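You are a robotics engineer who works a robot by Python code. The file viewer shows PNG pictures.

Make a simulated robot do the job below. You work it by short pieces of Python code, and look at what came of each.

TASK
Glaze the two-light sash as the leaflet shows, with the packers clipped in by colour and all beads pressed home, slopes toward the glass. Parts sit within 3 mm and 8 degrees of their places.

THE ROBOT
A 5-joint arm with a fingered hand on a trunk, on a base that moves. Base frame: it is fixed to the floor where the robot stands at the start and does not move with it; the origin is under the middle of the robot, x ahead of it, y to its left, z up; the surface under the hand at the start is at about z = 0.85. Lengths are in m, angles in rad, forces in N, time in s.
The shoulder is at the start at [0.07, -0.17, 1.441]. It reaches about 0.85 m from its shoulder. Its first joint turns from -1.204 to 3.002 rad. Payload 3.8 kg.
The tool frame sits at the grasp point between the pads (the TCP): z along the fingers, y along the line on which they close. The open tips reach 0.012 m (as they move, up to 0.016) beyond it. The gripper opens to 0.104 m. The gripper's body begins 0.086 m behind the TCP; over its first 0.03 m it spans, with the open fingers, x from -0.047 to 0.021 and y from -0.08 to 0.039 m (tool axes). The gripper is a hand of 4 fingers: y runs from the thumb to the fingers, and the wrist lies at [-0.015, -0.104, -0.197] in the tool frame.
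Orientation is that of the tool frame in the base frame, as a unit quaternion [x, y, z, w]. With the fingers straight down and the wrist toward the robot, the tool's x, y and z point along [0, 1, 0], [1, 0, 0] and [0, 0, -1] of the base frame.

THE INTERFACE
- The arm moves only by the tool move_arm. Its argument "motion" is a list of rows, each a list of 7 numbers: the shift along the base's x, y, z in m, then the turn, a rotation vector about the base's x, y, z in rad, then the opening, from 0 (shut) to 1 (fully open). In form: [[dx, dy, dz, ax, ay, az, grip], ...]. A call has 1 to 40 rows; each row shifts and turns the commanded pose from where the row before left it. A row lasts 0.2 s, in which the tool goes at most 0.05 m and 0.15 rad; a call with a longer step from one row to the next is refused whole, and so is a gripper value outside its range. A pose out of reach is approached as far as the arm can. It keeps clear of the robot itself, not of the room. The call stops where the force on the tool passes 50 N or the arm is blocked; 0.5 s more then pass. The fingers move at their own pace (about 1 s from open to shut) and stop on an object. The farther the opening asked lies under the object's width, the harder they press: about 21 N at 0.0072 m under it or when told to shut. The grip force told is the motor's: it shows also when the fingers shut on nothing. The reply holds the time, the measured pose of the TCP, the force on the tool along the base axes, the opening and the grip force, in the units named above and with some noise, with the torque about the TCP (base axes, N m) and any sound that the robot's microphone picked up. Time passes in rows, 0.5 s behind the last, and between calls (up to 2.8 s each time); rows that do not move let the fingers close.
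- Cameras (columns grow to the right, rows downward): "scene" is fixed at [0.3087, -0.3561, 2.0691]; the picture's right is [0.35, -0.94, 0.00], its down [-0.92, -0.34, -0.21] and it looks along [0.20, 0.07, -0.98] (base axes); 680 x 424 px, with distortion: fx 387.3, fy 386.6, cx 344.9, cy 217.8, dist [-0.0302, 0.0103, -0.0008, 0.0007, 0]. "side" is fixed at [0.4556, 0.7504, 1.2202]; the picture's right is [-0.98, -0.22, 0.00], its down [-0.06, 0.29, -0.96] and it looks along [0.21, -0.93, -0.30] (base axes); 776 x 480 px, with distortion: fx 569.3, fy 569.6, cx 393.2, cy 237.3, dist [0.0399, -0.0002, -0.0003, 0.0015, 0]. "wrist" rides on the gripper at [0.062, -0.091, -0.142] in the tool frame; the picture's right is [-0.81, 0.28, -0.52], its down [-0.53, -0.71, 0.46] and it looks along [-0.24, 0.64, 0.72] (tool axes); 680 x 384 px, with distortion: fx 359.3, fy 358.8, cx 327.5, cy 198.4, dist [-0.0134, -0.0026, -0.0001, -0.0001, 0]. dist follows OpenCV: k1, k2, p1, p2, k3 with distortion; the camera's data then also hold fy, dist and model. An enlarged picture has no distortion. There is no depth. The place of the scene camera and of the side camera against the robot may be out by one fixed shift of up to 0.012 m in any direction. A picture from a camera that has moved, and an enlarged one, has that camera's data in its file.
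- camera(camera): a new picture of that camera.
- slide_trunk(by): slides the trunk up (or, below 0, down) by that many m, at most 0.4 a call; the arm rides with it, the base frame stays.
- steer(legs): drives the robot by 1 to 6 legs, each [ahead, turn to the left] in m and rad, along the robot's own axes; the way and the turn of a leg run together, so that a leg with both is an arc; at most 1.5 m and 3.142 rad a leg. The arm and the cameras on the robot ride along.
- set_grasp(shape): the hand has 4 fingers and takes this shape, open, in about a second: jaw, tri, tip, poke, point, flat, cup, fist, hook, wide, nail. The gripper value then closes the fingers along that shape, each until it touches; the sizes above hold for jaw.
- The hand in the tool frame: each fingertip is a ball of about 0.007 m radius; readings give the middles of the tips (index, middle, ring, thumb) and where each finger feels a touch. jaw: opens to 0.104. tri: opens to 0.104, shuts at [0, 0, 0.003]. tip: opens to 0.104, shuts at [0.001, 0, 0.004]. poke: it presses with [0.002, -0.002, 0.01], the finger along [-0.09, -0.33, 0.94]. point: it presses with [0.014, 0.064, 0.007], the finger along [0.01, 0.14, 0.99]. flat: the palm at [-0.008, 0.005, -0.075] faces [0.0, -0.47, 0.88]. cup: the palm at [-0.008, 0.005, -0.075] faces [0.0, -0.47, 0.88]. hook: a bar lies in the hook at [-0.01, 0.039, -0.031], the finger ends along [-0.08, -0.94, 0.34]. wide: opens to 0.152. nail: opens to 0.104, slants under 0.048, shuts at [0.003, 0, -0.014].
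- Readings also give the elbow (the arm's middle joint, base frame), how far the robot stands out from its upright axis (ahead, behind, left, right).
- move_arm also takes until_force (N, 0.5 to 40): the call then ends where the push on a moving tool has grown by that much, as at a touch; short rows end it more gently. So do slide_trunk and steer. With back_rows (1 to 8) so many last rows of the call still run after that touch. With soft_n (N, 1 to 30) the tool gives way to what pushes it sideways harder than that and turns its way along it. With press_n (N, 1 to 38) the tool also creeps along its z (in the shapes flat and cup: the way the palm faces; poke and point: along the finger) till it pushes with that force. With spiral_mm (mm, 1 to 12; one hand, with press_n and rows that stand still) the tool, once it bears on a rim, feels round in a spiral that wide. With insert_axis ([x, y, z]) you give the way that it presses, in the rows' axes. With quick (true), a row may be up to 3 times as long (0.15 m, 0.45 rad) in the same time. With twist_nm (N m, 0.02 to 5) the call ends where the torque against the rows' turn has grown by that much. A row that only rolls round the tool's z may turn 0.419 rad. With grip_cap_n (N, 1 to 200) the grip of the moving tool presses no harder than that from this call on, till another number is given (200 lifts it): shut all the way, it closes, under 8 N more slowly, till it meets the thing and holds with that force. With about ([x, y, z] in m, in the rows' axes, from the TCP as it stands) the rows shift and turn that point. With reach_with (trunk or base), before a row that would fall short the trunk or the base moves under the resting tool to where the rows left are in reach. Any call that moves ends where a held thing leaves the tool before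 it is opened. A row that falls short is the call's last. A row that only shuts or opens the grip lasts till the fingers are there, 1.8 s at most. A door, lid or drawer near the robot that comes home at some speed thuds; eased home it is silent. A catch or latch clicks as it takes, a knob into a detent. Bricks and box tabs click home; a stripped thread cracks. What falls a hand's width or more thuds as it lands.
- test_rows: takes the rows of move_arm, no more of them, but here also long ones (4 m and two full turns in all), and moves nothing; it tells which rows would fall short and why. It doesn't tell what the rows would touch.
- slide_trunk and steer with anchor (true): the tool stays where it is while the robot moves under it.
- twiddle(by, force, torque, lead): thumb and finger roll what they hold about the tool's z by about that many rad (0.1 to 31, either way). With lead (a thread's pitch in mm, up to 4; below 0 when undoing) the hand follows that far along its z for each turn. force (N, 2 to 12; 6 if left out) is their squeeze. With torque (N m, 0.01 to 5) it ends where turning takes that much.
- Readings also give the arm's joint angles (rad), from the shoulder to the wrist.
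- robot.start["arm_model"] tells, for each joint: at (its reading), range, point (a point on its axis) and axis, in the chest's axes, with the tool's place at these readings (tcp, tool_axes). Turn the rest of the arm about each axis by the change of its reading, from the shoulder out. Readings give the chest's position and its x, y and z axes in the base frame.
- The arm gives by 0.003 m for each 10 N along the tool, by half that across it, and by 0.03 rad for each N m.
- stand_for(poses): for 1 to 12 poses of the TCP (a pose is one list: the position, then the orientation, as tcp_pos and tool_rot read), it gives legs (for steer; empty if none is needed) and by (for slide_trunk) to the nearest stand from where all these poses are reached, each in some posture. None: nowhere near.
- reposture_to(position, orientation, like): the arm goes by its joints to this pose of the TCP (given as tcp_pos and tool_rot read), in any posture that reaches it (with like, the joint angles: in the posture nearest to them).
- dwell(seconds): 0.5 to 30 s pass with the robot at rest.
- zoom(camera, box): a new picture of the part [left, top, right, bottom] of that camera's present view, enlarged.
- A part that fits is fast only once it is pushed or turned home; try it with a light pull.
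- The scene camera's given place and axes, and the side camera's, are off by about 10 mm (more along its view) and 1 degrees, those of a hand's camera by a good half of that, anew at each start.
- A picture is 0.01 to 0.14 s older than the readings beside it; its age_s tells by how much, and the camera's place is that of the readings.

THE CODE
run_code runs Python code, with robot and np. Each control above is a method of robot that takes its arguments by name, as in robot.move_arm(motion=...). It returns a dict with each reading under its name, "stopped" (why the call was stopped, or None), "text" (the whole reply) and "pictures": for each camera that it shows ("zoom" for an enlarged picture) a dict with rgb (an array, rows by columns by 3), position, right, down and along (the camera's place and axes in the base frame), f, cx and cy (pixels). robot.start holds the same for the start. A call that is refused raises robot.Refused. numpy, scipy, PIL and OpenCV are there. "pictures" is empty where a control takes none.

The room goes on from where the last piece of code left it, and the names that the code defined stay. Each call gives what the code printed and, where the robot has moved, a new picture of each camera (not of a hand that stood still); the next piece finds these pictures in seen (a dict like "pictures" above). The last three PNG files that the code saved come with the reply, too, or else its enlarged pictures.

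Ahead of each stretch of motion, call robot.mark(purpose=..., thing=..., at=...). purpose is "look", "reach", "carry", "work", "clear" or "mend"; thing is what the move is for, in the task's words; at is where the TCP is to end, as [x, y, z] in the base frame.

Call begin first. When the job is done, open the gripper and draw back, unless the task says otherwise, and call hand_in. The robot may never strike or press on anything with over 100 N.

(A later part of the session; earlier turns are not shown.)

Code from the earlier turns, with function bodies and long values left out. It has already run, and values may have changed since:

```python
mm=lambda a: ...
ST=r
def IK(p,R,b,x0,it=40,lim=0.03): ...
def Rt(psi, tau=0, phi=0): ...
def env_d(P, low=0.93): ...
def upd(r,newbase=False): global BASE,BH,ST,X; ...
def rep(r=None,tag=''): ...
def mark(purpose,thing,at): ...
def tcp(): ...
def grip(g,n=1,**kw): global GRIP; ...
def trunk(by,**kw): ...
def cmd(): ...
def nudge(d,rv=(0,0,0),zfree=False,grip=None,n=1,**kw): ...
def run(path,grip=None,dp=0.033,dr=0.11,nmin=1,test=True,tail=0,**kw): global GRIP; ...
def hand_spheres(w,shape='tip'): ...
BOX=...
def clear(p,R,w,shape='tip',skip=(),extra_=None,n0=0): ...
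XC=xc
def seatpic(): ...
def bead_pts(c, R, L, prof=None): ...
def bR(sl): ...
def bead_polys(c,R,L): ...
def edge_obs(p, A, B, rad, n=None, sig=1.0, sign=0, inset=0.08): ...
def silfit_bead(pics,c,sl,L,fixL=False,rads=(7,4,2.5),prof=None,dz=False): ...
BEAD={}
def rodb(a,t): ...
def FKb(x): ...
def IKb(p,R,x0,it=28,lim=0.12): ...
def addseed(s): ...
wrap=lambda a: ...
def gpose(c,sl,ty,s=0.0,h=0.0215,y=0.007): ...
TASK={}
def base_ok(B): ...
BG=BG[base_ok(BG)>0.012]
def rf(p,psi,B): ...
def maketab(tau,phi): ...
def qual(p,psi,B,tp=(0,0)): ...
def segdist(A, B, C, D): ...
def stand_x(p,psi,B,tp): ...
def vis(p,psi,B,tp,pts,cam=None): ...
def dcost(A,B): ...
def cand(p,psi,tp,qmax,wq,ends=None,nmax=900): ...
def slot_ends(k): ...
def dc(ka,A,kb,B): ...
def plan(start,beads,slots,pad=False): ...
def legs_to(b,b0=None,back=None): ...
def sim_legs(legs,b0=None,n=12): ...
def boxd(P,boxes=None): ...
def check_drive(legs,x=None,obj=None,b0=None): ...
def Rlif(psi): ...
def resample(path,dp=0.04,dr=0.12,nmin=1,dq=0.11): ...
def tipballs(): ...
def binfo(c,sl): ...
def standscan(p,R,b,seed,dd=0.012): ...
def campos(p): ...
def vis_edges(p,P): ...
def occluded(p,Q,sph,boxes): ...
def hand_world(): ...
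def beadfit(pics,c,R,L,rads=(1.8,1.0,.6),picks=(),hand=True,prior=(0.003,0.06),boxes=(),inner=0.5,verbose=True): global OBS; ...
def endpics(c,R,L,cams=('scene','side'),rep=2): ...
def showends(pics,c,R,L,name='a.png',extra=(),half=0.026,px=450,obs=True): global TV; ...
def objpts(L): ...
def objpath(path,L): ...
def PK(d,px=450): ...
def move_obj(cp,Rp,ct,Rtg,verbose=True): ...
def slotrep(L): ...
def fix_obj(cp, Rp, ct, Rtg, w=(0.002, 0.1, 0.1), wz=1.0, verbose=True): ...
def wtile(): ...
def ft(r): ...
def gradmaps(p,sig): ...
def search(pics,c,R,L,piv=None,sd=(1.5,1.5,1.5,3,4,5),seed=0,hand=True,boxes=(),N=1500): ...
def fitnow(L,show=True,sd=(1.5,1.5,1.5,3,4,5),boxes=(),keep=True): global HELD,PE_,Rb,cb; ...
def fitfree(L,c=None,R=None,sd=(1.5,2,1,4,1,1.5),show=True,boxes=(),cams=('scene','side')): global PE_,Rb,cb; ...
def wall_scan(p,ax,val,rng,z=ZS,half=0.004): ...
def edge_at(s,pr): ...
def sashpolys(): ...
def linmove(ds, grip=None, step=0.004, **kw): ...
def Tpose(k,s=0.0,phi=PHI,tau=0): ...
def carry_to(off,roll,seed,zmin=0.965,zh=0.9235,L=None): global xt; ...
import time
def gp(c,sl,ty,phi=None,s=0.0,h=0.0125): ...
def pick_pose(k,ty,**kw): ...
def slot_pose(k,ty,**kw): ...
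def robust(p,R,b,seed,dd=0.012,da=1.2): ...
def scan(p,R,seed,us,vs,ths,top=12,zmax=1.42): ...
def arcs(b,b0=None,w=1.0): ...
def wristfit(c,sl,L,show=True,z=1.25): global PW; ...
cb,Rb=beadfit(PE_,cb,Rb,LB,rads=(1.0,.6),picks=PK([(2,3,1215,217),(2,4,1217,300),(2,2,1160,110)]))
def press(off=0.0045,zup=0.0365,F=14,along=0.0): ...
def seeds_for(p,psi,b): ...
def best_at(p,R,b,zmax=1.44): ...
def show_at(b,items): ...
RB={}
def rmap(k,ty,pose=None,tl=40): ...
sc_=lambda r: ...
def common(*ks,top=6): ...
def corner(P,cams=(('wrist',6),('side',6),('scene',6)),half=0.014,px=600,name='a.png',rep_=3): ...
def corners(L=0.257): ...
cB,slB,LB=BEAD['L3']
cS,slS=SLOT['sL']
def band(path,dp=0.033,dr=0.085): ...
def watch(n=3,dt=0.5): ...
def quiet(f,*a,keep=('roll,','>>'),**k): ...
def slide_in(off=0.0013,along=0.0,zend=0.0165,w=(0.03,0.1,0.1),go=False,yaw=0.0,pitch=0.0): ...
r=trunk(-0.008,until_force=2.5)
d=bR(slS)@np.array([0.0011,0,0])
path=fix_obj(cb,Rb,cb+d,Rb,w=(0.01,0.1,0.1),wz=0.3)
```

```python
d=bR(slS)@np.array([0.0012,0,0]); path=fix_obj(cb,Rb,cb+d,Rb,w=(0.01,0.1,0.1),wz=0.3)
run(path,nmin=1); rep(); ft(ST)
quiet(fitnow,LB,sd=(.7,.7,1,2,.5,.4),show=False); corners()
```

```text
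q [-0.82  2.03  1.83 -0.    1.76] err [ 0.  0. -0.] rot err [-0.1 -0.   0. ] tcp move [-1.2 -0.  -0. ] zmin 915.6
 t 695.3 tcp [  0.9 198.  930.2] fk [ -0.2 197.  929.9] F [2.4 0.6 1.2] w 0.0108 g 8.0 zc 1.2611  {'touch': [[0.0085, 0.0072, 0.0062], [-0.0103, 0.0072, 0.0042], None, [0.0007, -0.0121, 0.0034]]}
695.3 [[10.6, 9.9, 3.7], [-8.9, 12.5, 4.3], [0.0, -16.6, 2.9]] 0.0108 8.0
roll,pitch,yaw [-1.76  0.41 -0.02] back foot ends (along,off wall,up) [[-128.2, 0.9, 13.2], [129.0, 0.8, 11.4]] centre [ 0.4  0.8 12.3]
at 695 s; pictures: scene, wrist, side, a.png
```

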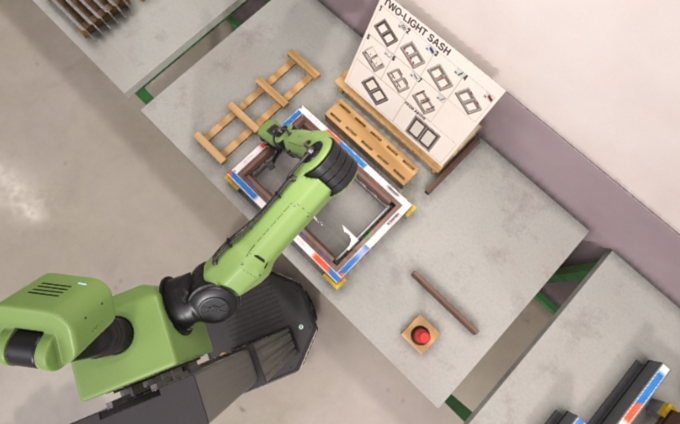

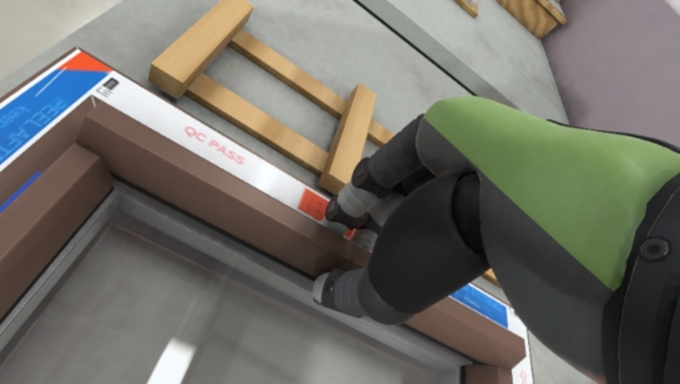

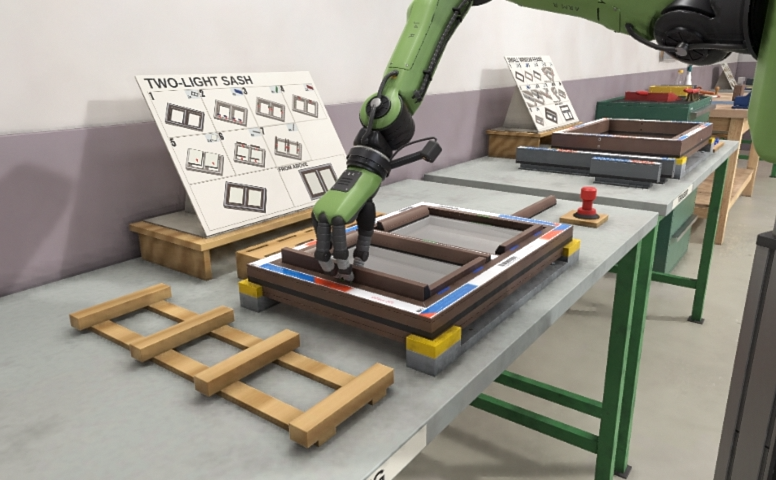

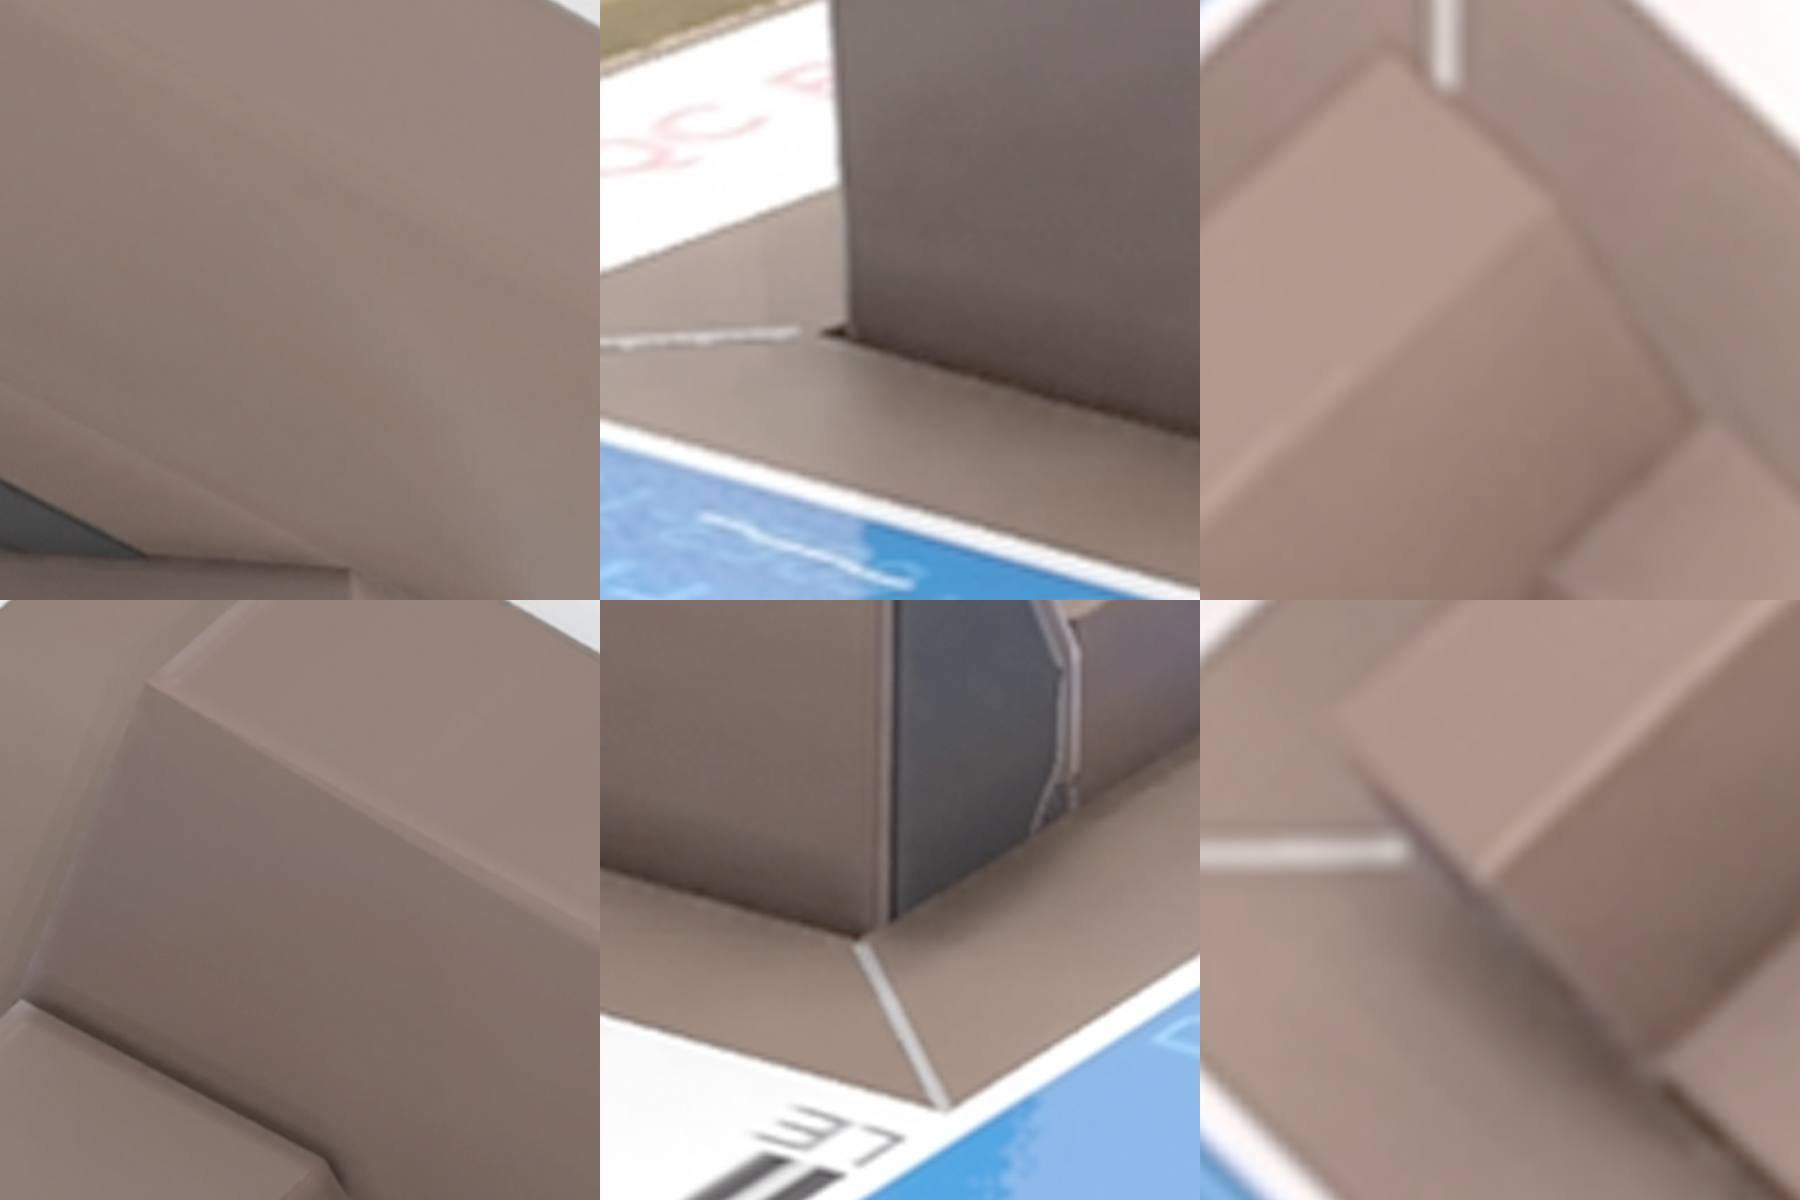

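```python
r=grip(0.23); rep(); ft(r)
quiet(fitfree,LB,c=cS+bR(slS)@[0,0.0005,0.001],sd=(.7,.7,3,3,1,.4)); binfo(cS,slS)
```

```text
t 696.6 tcp [ -1.6 196.9 929.1] fk [ -1.4 196.3 928.9] F [-0.2  0.4 -1.2] w 0.023 g 0.1 zc 1.261  
696.6 [[8.6, 19.2, 4.0], [-8.9, 18.2, 4.1], [-0.5, -19.7, 2.8]] 0.023 0.1
roll,pitch,yaw [-1.9   0.09  0.01] back foot ends (along,off wall,up) [[-128.1, 0.5, 0.8], [129.2, 0.6, 0.4]] centre [0.6 0.6 0.6]
tips in bead frame [[10.0, -11.5, 20.9], [-7.5, -9.6, 20.6], [2.8, 27.9, 21.2]] tcp [ 2.2  8.5 24.3]
at 697 s; pictures: scene, wrist, side, a.png
```

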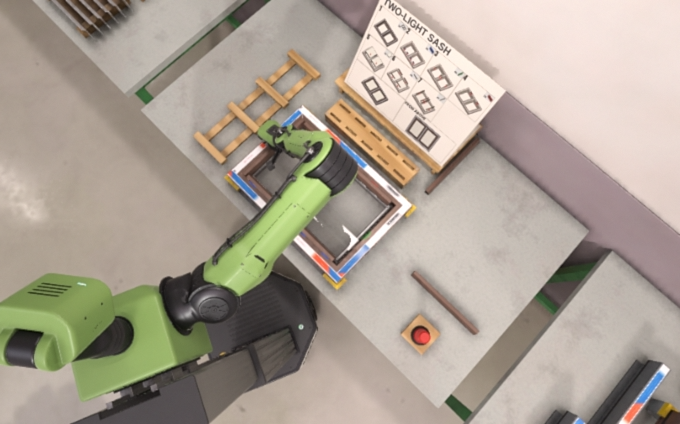

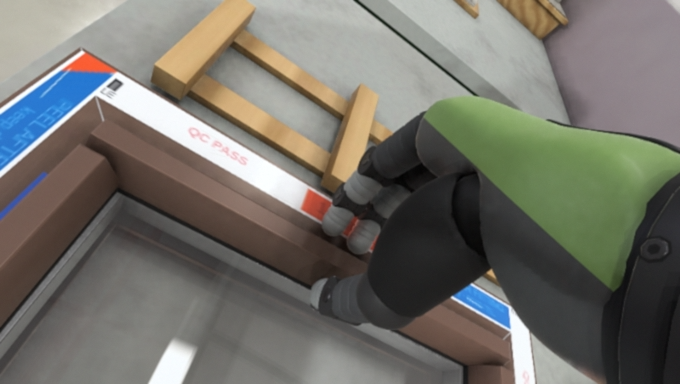

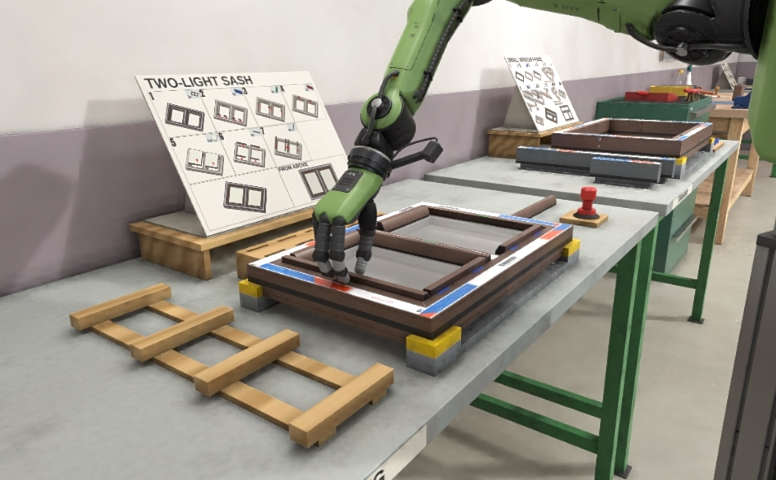

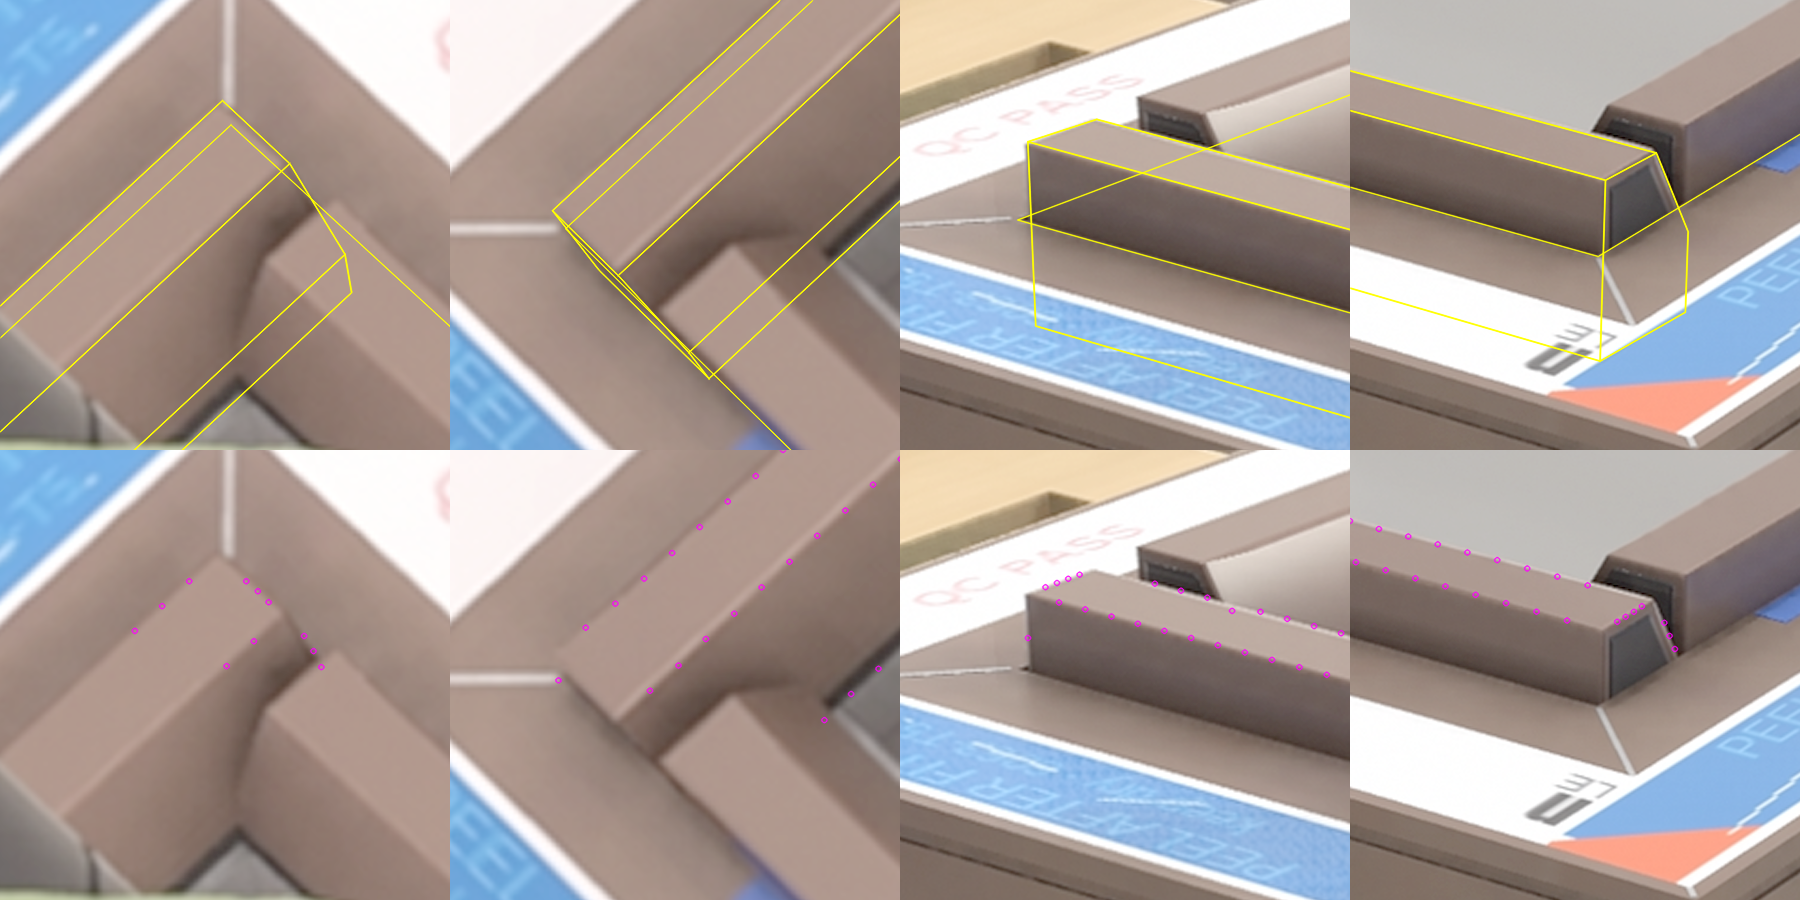

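```python
def press(off=0.005,zup=0.0375,F=14):
    t=(tcp()-cS)@bR(slS); d=bR(slS)@np.array([0,off-t[1],0]); mark('work','long bead',tcp()+d+[0,0,zup-t[2]-.005])
    pc,Rc=cmd(); xt=IK(pc+d,Rc,BASE,XC)[0]; dz=XC[5]-xt[5]; print('dz',mm(dz))
    trunk(zup-t[2]-dz); nudge(d,zfree=True,grip=0,grip_cap_n=200,tail=1); ft(ST); binfo(cS,slS)
    r=trunk(-0.011,until_force=F); rep(); binfo(cS,slS); return r
t=(tcp()-cS)@bR(slS); pc,Rc=cmd(); print(mm(XC[5]-IK(pc+bR(slS)@np.array([0,0.005-t[1],0]),Rc,BASE,XC)[0][5]))
r=press(zup=0.0385); quiet(fitfree,LB,c=cS+bR(slS)@[0,0.0005,0.001],sd=(.7,.7,1,2,.3,.3))
```

```text
3.7
dz 3.7
698.2 [[9.0, 7.0, 4.6], [-9.2, 7.6, 4.2], [-0.4, -9.1, 2.2]] 0.0 0.0
tips in bead frame [[10.8, -3.1, 33.8], [-7.4, -2.8, 34.0], [2.2, 13.5, 35.7]] tcp [ 1.9  4.6 38.2]
   >> heard: snap
 t 699.6 tcp [ -0.8 201.2 936.3] fk [ -0.8 202.3 936.6] F [-1.3 -1.1  9.3] w 0.0 g 20.6 zc 1.2617  {'touch': [[0.0061, 0.0003, 0.0047], None, None, None], 'heard': 'snap'}
tips in bead frame [[10.9, 7.3, 30.4], [-8.4, 9.3, 33.4], [2.2, -7.6, 36.0]] tcp [ 1.5  3.4 31.7]
roll,pitch,yaw [-2.22  0.11  0.02] back foot ends (along,off wall,up) [[-128.5, -0.1, 1.3], [128.8, -0.0, 0.8]] centre [ 0.1 -0.1  1.1]
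at 700 s; pictures: scene, wrist, side, a.png
```

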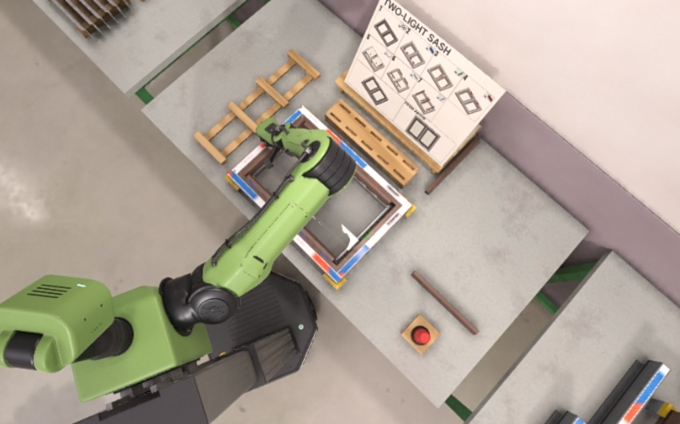

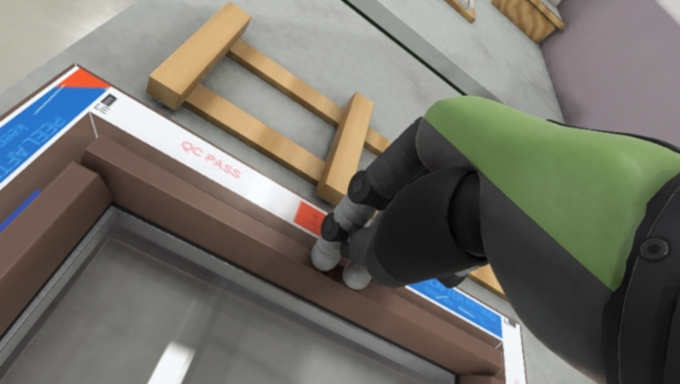

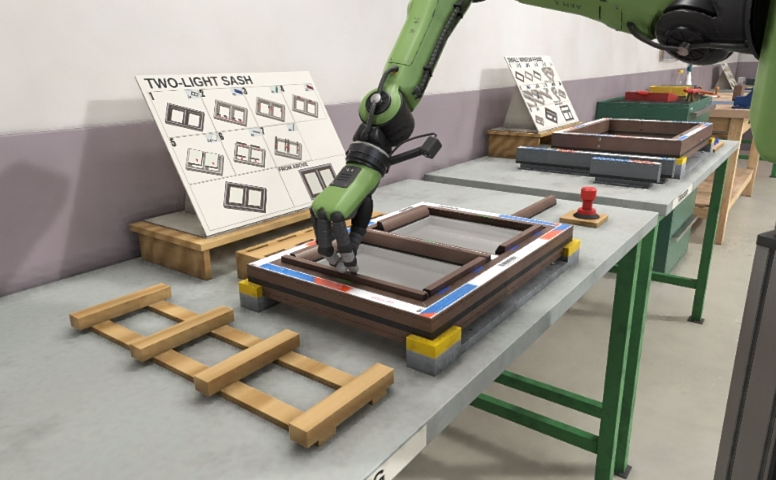

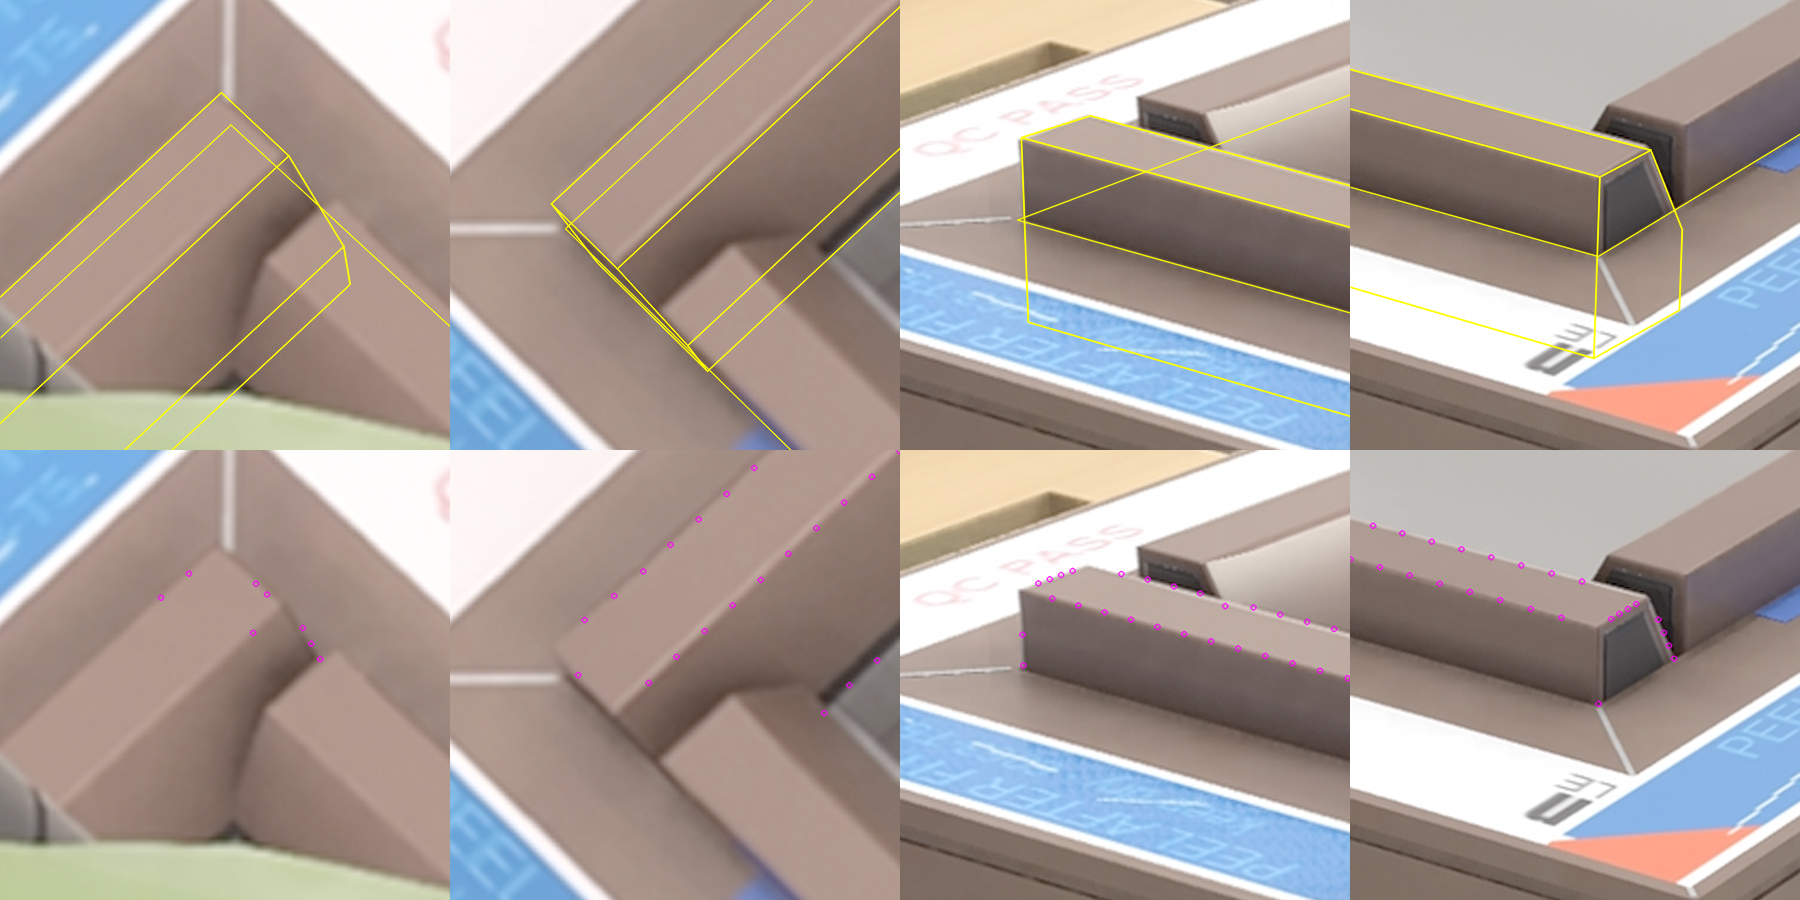

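```python
BOX['b_sL']=np.array([[-0.129,0.186,0.9],[0.130,0.206,0.928]])
def leaf_clear(p,R,w=0.03):
    Sx=hand_spheres(w,'jaw'); P=Sx[:,:3]@R.T+p; return round(float((env_d(P,.85)[1]-Sx[:,3]).min()*1000),1)
c1,s1,l1=BEAD['L1']
for s in (0.105,0.112):
    for tau in (0,10,15,20):
        p,psi=gpose(c1,s1,'F',s=s,h=0.0145,y=0.011); R=Rt(psi,tau,2.5); print(s,tau,mm(p),leaf_clear(p,R),clear(p,R,0.03,'jaw',skip=('table',)))
for cc,sl in (([0.25,-0.29],-90),([0.24,-0.30],-90),([0.25,-0.31],-80),([0.26,-0.33],-70),([0.27,-0.36],-60),([0.28,-0.38],-60)):
    p,R=gp(np.r_[cc,0.85],sl,'F',phi=2); P=bead_pts(np.r_[cc,0.85],bR(sl),l1); print(cc,sl,leaf_clear(p,R,.037),clear(p,R,0.037,'jaw',skip=('table',)),mm(P[[0,5],:2]).tolist())
```

```text
0.105 0 [ 268.2 -243.8  864.5] 1.3 [('stand', (10.6, 32)), ('rack', (17.6, 32)), ('far', (65.1, 35))]
0.105 10 [ 268.2 -243.8  864.5] 28.9 [('rack', (17.5, 32)), ('stand', (19.5, 27)), ('far', (50.2, 35))]
0.105 15 [ 268.2 -243.8  864.5] 42.3 [('rack', (17.2, 32)), ('stand', (19.1, 27)), ('far', (41.8, 36))]
0.105 20 [ 268.2 -243.8  864.5] 49.2 [('rack', (16.6, 32)), ('stand', (18.8, 27)), ('far', (32.9, 36))]
0.112 0 [ 261.2 -243.7  864.5] 7.4 [('rack', (17.6, 32)), ('stand', (17.6, 32)), ('far', (58.9, 35))]
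0.112 10 [ 261.2 -243.7  864.5] 35.0 [('rack', (17.5, 32)), ('stand', (26.5, 27)), ('far', (44.2, 35))]
0.112 15 [ 261.2 -243.7  864.5] 48.4 [('rack', (17.2, 32)), ('stand', (26.1, 27)), ('far', (36.1, 36))]
0.112 20 [ 261.2 -243.7  864.5] 56.0 [('rack', (16.6, 32)), ('stand', (25.8, 27)), ('far', (27.2, 36))]
[0.25, -0.29] -90 16.9 [('stand', (38.6, 33)), ('far', (64.9, 37)), ('right', (64.9, 37))] [[378.4, -290.0], [121.6, -290.0]]
[0.24, -0.3] -90 25.6 [('stand', (52.3, 33)), ('far', (62.6, 37)), ('right', (62.6, 37))] [[368.4, -300.0], [111.6, -300.0]]
[0.25, -0.31] -80 32.0 [('stand', (55.6, 33)), ('far', (69.4, 38)), ('right', (69.4, 38))] [[376.5, -287.7], [123.5, -332.3]]
[0.26, -0.33] -70 39.8 [('stand', (69.1, 50)), ('far', (74.5, 47)), ('right', (74.5, 47))] [[380.7, -286.1], [139.3, -373.9]]
[0.27, -0.36] -60 50.8 [('stand', (72.1, 50)), ('far', (90.6, 47)), ('right', (90.6, 47))] [[381.2, -295.8], [158.8, -424.2]]
[0.28, -0.38] -60 50.8 [('stand', (77.0, 50)), ('far', (107.1, 47)), ('right', (107.1, 47))] [[391.2, -315.8], [168.8, -444.2]]
at 700 s; pictures: none, as the robot has not moved
```

```python
t0=time.time()
def rmap2(key,p,R,tp,qmax=7,box=((-0.6,-0.2),(-0.35,0.3),(-10,80))):
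    psi=np.degrees(np.arctan2(R[1,1],R[0,1])); m=np.all([(BG[:,i]>=box[i][0])&(BG[:,i]<=box[i][1]) for i in range(3)],0)
    B=BG[m]; q=qual(p,psi,B,tp); B=B[q<qmax]; Xs=stand_x(p,psi,B,tp); o={}
    for b,s in zip(B,Xs):
        r=robust(p,R,b,s,dd=0.01,da=1.5)
        if r and r[3]<1.45 and r[4]>1.2 and r[5]>0.02: o[tuple(np.round(b,3))]=r
    RB[key]=o; print(key,len(B),len(o),round(time.time()-t0))
p,psi=gpose(c1,s1,'F',s=0.108,h=0.0145,y=0.011); PE1=(p,Rt(psi,12,2.5)); rmap2(('L1e','F12'),*PE1,(12,0))
for i,(cc,sl) in enumerate((([0.25,-0.30],-80),([0.26,-0.31],-68),([0.27,-0.33],-58))):
    rmap2(('L1r',i),*gp(np.r_[cc,0.85],sl,'F',phi=2),(0,0)); common(('L1e','F12'),('L1r',i),top=8)
```

```text
('L1e', 'F12') 139 93 3
('L1r', 0) 138 100 6
(('L1e', 'F12'), ('L1r', 0)) 8
    [-0.225, 0.275, 0.0] [(6.5, 2.8, 1.29), (6.4, 1.8, 1.36)]
    [-0.275, 0.275, 5.0] [(5.9, 2.7, 1.3), (6.3, 2.0, 1.36)]
    [-0.3, 0.225, 10.0] [(6.5, 2.9, 1.3), (6.1, 1.9, 1.37)]
    [-0.375, 0.175, 20.0] [(6.1, 3.0, 1.31), (5.7, 2.1, 1.36)]
    [-0.325, 0.275, 10.0] [(5.7, 2.9, 1.31), (5.8, 2.6, 1.33)]
    [-0.4, 0.225, 20.0] [(6.1, 3.5, 1.3), (8.8, 4.0, 1.3)]
    [-0.425, 0.15, 25.0] [(8.7, 5.3, 1.29), (6.4, 3.1, 1.33)]
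    [-0.4, 0.2, 20.0] [(8.3, 4.9, 1.29), (7.5, 3.5, 1.31)]
('L1r', 1) 123 105 8
(('L1e', 'F12'), ('L1r', 1)) 0
('L1r', 2) 126 103 11
(('L1e', 'F12'), ('L1r', 2)) 0
at 700 s; pictures: none, as the robot has not moved
```

```python
c=common(('L4','T'),('sR','T'),top=10)
for b,r in sorted(RB['sR','T'].items(),key=lambda t:t[0][1])[:30]:
    B=np.array([b],float); ths=sorted(float(k[2]) for k in RB['L4','T'] if k[:2]==b[:2]); print([float(a) for a in b],r[0].round(2),np.round(r[1:],2),vis(*TASK['sR','T'],B,(0,0),slot_ends('sR')).ravel().round(2),vis(*TASK['sR','T'],B,(0,0),slot_ends('sR'),np.array([-0.4919,0.7715,1.2202])).ravel().round(2),ths)
```

```text
(('L4', 'T'), ('sR', 'T')) 6
    [-0.225, 0.175, 10.0] [(4.7, 1.5, 1.35), (6.9, 1.5, 1.4)]
    [-0.25, 0.175, 10.0] [(4.8, 1.5, 1.33), (7.0, 1.6, 1.41)]
    [-0.275, 0.175, 10.0] [(4.9, 1.6, 1.32), (7.1, 1.6, 1.41)]
    [-0.225, 0.2, 5.0] [(5.4, 1.8, 1.3), (6.6, 1.4, 1.41)]
    [-0.25, 0.2, 5.0] [(5.5, 1.8, 1.29), (6.8, 1.5, 1.41)]
    [-0.2, 0.225, 0.0] [(6.4, 2.2, 1.26), (6.0, 1.3, 1.41)]
[-0.6, 0.15, 25.0] [ 0.23  0.7   1.28 -1.73  1.77  1.39] [6.64 2.73 1.42 1.36 0.23] [0.06 0.06] [0.1  0.08] []
[-0.275, 0.175, 10.0] [-0.61  0.73  2.22 -1.86  2.1   1.4 ] [7.12 1.59 1.41 1.38 0.08] [0.01 0.07] [-0.    0.09] [-5.0, 0.0, 5.0, 10.0, 15.0]
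[-0.25, 0.175, 10.0] [-0.71  0.76  2.27 -1.84  2.17  1.39] [7.02 1.56 1.41 1.38 0.06] [0.01 0.08] [-0.02  0.07] [-10.0, -5.0, 0.0, 5.0, 10.0, 15.0]
[-0.225, 0.175, 10.0] [-0.81  0.8   2.32 -1.82  2.25  1.39] [6.94 1.54 1.4  1.37 0.03] [-0.    0.08] [-0.04  0.07] [-10.0, -5.0, 0.0, 5.0, 10.0]
[-0.6, 0.2, 20.0] [ 0.32  0.73  1.31 -1.77  1.63  1.34] [9.07 5.51 1.38 1.28 0.23] [0.07 0.07] [0.09 0.08] []
[-0.575, 0.2, 20.0] [ 0.22  0.7   1.3  -1.68  1.7   1.39] [6.22 2.57 1.42 1.36 0.21] [0.07 0.07] [0.09 0.09] []
[-0.25, 0.2, 5.0] [-0.63  0.77  2.23 -1.81  2.06  1.39] [6.77 1.5  1.41 1.38 0.07] [0.02 0.06] [-0.04  0.07] [0.0, 5.0, 10.0]
[-0.225, 0.2, 5.0] [-0.73  0.8   2.27 -1.78  2.14  1.39] [6.57 1.45 1.41 1.38 0.05] [0.02 0.05] [-0.06  0.05] [-5.0, 0.0, 5.0, 10.0]
[-0.55, 0.225, 15.0] [ 0.23  0.71  1.43 -1.77  1.63  1.35] [7.46 3.52 1.39 1.31 0.19] [0.07 0.07] [0.1  0.08] []
[-0.525, 0.225, 15.0] [ 0.13  0.69  1.44 -1.7   1.69  1.39] [6.17 2.25 1.42 1.36 0.16] [0.07 0.07] [0.1  0.08] []
[-0.475, 0.225, 10.0] [ 0.06  0.69  1.69 -1.85  1.67  1.36] [7.45 2.7  1.39 1.33 0.13] [0.06 0.06] [0.09 0.08] []
[-0.375, 0.225, 5.0] [-0.18  0.69  1.94 -1.86  1.75  1.38] [7.08 1.98 1.4  1.35 0.12] [0.05 0.06] [0.04 0.07] []
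[-0.35, 0.225, 5.0] [-0.27  0.7   1.96 -1.81  1.81  1.39] [6.61 1.71 1.41 1.37 0.11] [0.05 0.06] [0.04 0.07] []
[-0.275, 0.225, 0.0] [-0.43  0.74  2.17 -1.84  1.86  1.38] [7.02 1.66 1.39 1.36 0.09] [0.04 0.07] [-0.03  0.07] []
[-0.25, 0.225, 0.0] [-0.53  0.76  2.19 -1.79  1.93  1.39] [6.63 1.51 1.4  1.37 0.08] [0.04 0.07] [-0.05  0.05] []
[-0.225, 0.225, -5.0] [-0.51  0.77  2.32 -1.88  1.85  1.35] [7.7  1.75 1.37 1.34 0.05] [0.04 0.08] [-0.08  0.03] []
[-0.225, 0.225, 0.0] [-0.63  0.8   2.22 -1.74  2.01  1.39] [6.31 1.4  1.4  1.38 0.06] [0.04 0.07] [-0.07  0.03] []
[-0.2, 0.225, 0.0] [-0.74  0.84  2.25 -1.7   2.1   1.39] [6.05 1.33 1.41 1.38 0.03] [0.03 0.07] [-0.09  0.01] [0.0]
[-0.625, 0.25, 20.0] [ 0.44  0.78  1.07 -1.62  1.54  1.33] [12.42  6.64  1.37  1.28  0.26] [0.06 0.08] [0.08 0.09] []
[-0.575, 0.25, 15.0] [ 0.33  0.74  1.31 -1.73  1.55  1.34] [9.24 5.38 1.37 1.28 0.21] [0.09 0.06] [0.1  0.07] []
[-0.5, 0.25, 10.0] [ 0.15  0.7   1.55 -1.77  1.61  1.36] [6.9  2.81 1.39 1.33 0.14] [0.08 0.06] [0.08 0.07] []
[-0.425, 0.25, 5.0] [-0.01  0.69  1.78 -1.82  1.65  1.37] [7.   2.34 1.39 1.34 0.12] [0.07 0.08] [0.05 0.08] []
[-0.4, 0.25, 5.0] [-0.11  0.69  1.79 -1.76  1.71  1.39] [6.35 1.87 1.41 1.37 0.11] [0.07 0.08] [0.07 0.09] []
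[-0.35, 0.25, 0.0] [-0.16  0.7   1.98 -1.86  1.68  1.36] [7.17 2.09 1.38 1.34 0.09] [0.06 0.07] [0.03 0.08] []
[-0.325, 0.25, 0.0] [-0.26  0.71  1.99 -1.79  1.74  1.38] [6.56 1.75 1.4  1.36 0.08] [0.06 0.07] [0.   0.08] []
[-0.3, 0.25, 0.0] [-0.36  0.72  2.01 -1.74  1.8   1.4 ] [6.18 1.53 1.41 1.38 0.07] [0.06 0.07] [-0.02  0.08] []
[-0.275, 0.25, 0.0] [-0.45  0.74  2.03 -1.69  1.87  1.41] [5.88 1.38 1.42 1.4  0.07] [0.06 0.07] [-0.04  0.06] []
[-0.25, 0.25, -5.0] [-0.43  0.75  2.16 -1.78  1.79  1.38] [6.61 1.6  1.39 1.36 0.06] [0.05 0.06] [-0.07  0.03] []
[-0.225, 0.25, -10.0] [-0.39  0.75  2.28 -1.88  1.7   1.34] [7.67 1.89 1.36 1.33 0.03] [0.06 0.07] [-0.1   0.01] []
[-0.225, 0.25, -5.0] [-0.53  0.78  2.18 -1.72  1.87  1.39] [6.17 1.42 1.4  1.37 0.05] [0.05 0.06] [-0.09  0.01] []
at 700 s; pictures: none, as the robot has not moved
```

```python
t0=time.time()
p,psi=gpose(c1,s1,'F',s=0.110,h=0.0135,y=0.011); PE1=(p,Rt(psi,6,2.5)); print(leaf_clear(*PE1),clear(*PE1,0.03,'jaw',skip=('table',)))
PR1=gp(np.array([0.245,-0.29,0.85]),-89,'F',phi=2); print(leaf_clear(*PR1,.037),clear(*PR1,0.037,'jaw',skip=('table',)))
sd_e=[0.5,0.75,0.8,-1.3,1.6,1.38]
for u in (-0.425,-0.4,-0.375,-0.35,-0.325,-0.3):
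    for v in (0.05,0.075,0.1,0.125,0.15,0.175):
        o=[]
        for th in np.arange(10,40,2.5):
            a=robust(*PE1,[u,v,th],sd_e,dd=.01,da=1.5); b=a and robust(*PR1,[u,v,th],sd_e,dd=.01,da=1.5)
            if a and b and max(a[3],b[3])<1.45 and max(a[2],b[2])<3.2: o.append((float(th),round(float(a[2]),1),round(float(b[2]),1)))
        if o:
            k=lambda key:sorted(float(q[2]) for q in RB[key] if q[:2]==(u,v))
            print(u,v,o,'L4&mR',sorted(set(k(('L4','T')))&set(k(('mR','T')))),'sR',k(('sR','F')))
print(time.time()-t0)
```

```text
21.8 [('rack', (17.1, 32)), ('stand', (21.0, 32)), ('far', (51.4, 35))]
22.7 [('stand', (43.0, 33)), ('far', (61.6, 37)), ('right', (61.6, 37))]
-0.425 0.05 [(35.0, 2.5, 1.8), (37.5, 1.8, 1.6)] L4&mR [] sR [5.0, 10.0]
-0.425 0.075 [(32.5, 3.0, 2.1), (35.0, 2.1, 1.8), (37.5, 1.7, 1.7)] L4&mR [20.0, 25.0] sR [5.0]
-0.425 0.1 [(32.5, 2.4, 2.1), (35.0, 1.9, 1.8), (37.5, 1.6, 1.7)] L4&mR [20.0] sR [5.0]
-0.425 0.125 [(30.0, 3.0, 2.5), (32.5, 2.1, 2.1), (35.0, 1.8, 1.9)] L4&mR [15.0, 20.0] sR [0.0]
-0.425 0.15 [(30.0, 2.6, 2.5), (32.5, 2.1, 2.2), (35.0, 1.8, 2.1)] L4&mR [15.0] sR [0.0]
-0.425 0.175 [(30.0, 2.5, 2.8), (32.5, 2.1, 2.4)] L4&mR [] sR [0.0]
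-0.4 0.05 [(32.5, 2.5, 1.6), (35.0, 1.8, 1.4), (37.5, 1.5, 1.3)] L4&mR [] sR [5.0]
-0.4 0.075 [(30.0, 3.0, 1.9), (32.5, 2.0, 1.6), (35.0, 1.6, 1.4), (37.5, 1.3, 1.4)] L4&mR [20.0] sR [0.0, 5.0]
-0.4 0.1 [(30.0, 2.3, 1.8), (32.5, 1.7, 1.6), (35.0, 1.4, 1.5)] L4&mR [15.0, 20.0] sR [0.0]
-0.4 0.125 [(27.5, 2.7, 2.1), (30.0, 1.9, 1.8), (32.5, 1.6, 1.6), (35.0, 1.4, 1.6)] L4&mR [15.0, 20.0] sR [0.0]
-0.4 0.15 [(27.5, 2.3, 2.1), (30.0, 1.8, 1.8), (32.5, 1.6, 1.7)] L4&mR [10.0, 15.0] sR [0.0]
-0.4 0.175 [(25.0, 2.9, 2.6), (27.5, 2.1, 2.2), (30.0, 1.8, 2.0)] L4&mR [] sR [-5.0, 0.0]
-0.375 0.05 [(30.0, 2.8, 1.6), (32.5, 1.9, 1.3)] L4&mR [] sR [0.0, 5.0]
-0.375 0.075 [(30.0, 2.1, 1.4), (32.5, 1.6, 1.3)] L4&mR [20.0] sR [0.0]
-0.375 0.1 [(27.5, 2.3, 1.6), (30.0, 1.7, 1.4), (32.5, 1.4, 1.3)] L4&mR [15.0, 20.0] sR [0.0]
-0.375 0.125 [(25.0, 2.7, 1.8), (27.5, 1.9, 1.5), (30.0, 1.5, 1.4), (32.5, 1.3, 1.4)] L4&mR [10.0, 15.0] sR [0.0]
-0.375 0.15 [(25.0, 2.2, 1.8), (27.5, 1.7, 1.6), (30.0, 1.4, 1.5), (32.5, 1.3, 1.5)] L4&mR [10.0] sR [-5.0]
-0.375 0.175 [(22.5, 2.7, 2.1), (25.0, 1.9, 1.8), (27.5, 1.5, 1.7), (30.0, 1.4, 1.6)] L4&mR [] sR []
-0.35 0.05 [(30.0, 2.0, 1.3)] L4&mR [] sR [0.0]
-0.35 0.075 [(27.5, 2.2, 1.4)] L4&mR [] sR [0.0]
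-0.35 0.1 [(25.0, 2.5, 1.6), (27.5, 1.8, 1.3)] L4&mR [15.0] sR [-5.0]
-0.35 0.125 [(22.5, 2.9, 1.8), (25.0, 1.9, 1.4), (27.5, 1.5, 1.2)] L4&mR [10.0] sR [-5.0]
-0.35 0.15 [(22.5, 2.2, 1.6), (25.0, 1.6, 1.4), (27.5, 1.3, 1.3)] L4&mR [] sR []
-0.35 0.175 [(20.0, 2.6, 1.9), (22.5, 1.8, 1.6), (25.0, 1.5, 1.4), (27.5, 1.2, 1.4), (30.0, 1.1, 1.4)] L4&mR [5.0] sR []
-0.325 0.05 [(27.5, 2.3, 1.4)] L4&mR [] sR [0.0]
-0.325 0.075 [(25.0, 2.5, 1.5)] L4&mR [] sR [-5.0]
-0.325 0.1 [(22.5, 2.8, 1.6), (25.0, 1.9, 1.3)] L4&mR [] sR [-5.0]
-0.325 0.125 [(22.5, 2.0, 1.4), (25.0, 1.6, 1.2)] L4&mR [10.0] sR [-10.0]
-0.325 0.15 [(20.0, 2.3, 1.6), (22.5, 1.7, 1.3)] L4&mR [5.0] sR [-10.0]
-0.325 0.175 [(17.5, 2.7, 1.8), (20.0, 1.9, 1.5), (22.5, 1.5, 1.3)] L4&mR [5.0] sR []
-0.3 0.075 [(25.0, 2.0, 1.3)] L4&mR [] sR [-5.0]
-0.3 0.1 [(22.5, 2.1, 1.3)] L4&mR [] sR [-10.0]
-0.3 0.125 [(20.0, 2.2, 1.4), (22.5, 1.7, 1.2)] L4&mR [] sR [-10.0]
-0.3 0.15 [(17.5, 2.5, 1.6), (20.0, 1.8, 1.3)] L4&mR [5.0] sR []
-0.3 0.175 [(15.0, 2.9, 1.8), (17.5, 1.9, 1.4), (20.0, 1.5, 1.2)] L4&mR [0.0] sR [-15.0]
11.825487613677979
at 700 s; pictures: none, as the robot has not moved
```

```python
bT=[-0.412,0.095,20.5]; SIDE=np.array([-0.4919,0.7715,1.2202])
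for b in (bT,[-0.412,0.095,18],[-0.412,0.095,23]): show_at(b,[('L4','T'),('mR','T')])
B=np.array([bT]); print(vis(*TASK['mR','T'],B,(0,0),slot_ends('mR')).ravel().round(2),vis(*TASK['mR','T'],B,(0,0),slot_ends('mR'),SIDE).ravel().round(2))
for b in ([-0.412,0.095,3],[-0.475,0,20],[-0.5,0.04,15]):
    show_at(b,[('sR','F')]); B=np.array([b]); print(vis(*TASK['sR','F'],B,(0,0),slot_ends('sR')).ravel().round(2),vis(*TASK['sR','F'],B,(0,0),slot_ends('sR'),SIDE).ravel().round(2))
xu=XC.copy(); xu[5]=1.43; check_drive(legs_to(bT),xu)
d=np.array(bT[:2])-BASE[:2]; hh=np.arctan2(d[1],d[0]); a=2*(hh-BASE[2]); Ld=np.linalg.norm(d)*(a/2)/np.sin(a/2); legs=[[Ld,a],[0,np.radians(bT[2])-BASE[2]-a]]; check_drive(legs,xu)
```

```text
stand [-0.412, 0.095, 20.5]
    L4 T ([-0.84, 1.24, 0.83, 0.5, 1.52, 1.34], [4.27, 1.31, 1.35, 1.32, 0.12])
    mR T ([-0.92, 2.02, 2.11, 0.18, 1.02, 1.29], [3.78, 1.28, 1.31, 1.28, 0.08])
stand [-0.412, 0.095, 18]
    L4 T ([-0.85, 1.3, 0.9, 0.46, 1.54, 1.33], [4.23, 1.27, 1.34, 1.32, 0.12])
    mR T ([-0.86, 2.1, 2.14, 0.2, 1.08, 1.27], [4.37, 1.57, 1.28, 1.25, 0.05])
stand [-0.412, 0.095, 23]
    L4 T ([-0.82, 1.19, 0.75, 0.54, 1.5, 1.35], [4.32, 1.36, 1.36, 1.33, 0.13])
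    mR T ([-0.97, 1.95, 2.08, 0.17, 0.97, 1.32], [3.37, 1.09, 1.33, 1.3, 0.1])
[ 0.02 -0.03] [0.06 0.08]
stand [-0.412, 0.095, 3]
    sR F ([-0.94, 2.23, 1.79, 0.61, 0.92, 1.27], [3.63, 1.57, 1.29, 1.26, 0.06])
[-0.01  0.04] [0.02 0.07]
stand [-0.475, 0, 20]
    sR F ([-0.99, 2.05, 1.78, 0.45, 1.0, 1.31], [3.09, 1.05, 1.32, 1.3, 0.11])
[0.01 0.04] [0.11 0.07]
stand [-0.5, 0.04, 15]
    sR F ([-0.92, 2.16, 1.66, 0.65, 1.05, 1.27], [3.81, 1.48, 1.28, 1.25, 0.14])
[0.01 0.03] [0.11 0.06]
legs [[0.0, -11.192], [0.219, 0.0], [0.0, -34.422]] end [-0.412  0.095] 20.5 arm 0.168 base 0.11 obj 0.162 umax 0.196 tcp [ 167.2  -90.  1102.2]
legs [[0.221, -22.384], [0.0, -23.23]] end [-0.412  0.095] 20.5 arm 0.168 base 0.135 obj 0.162 umax 0.196 tcp [ 167.2  -90.  1102.2]
at 700 s; pictures: none, as the robot has not moved
```

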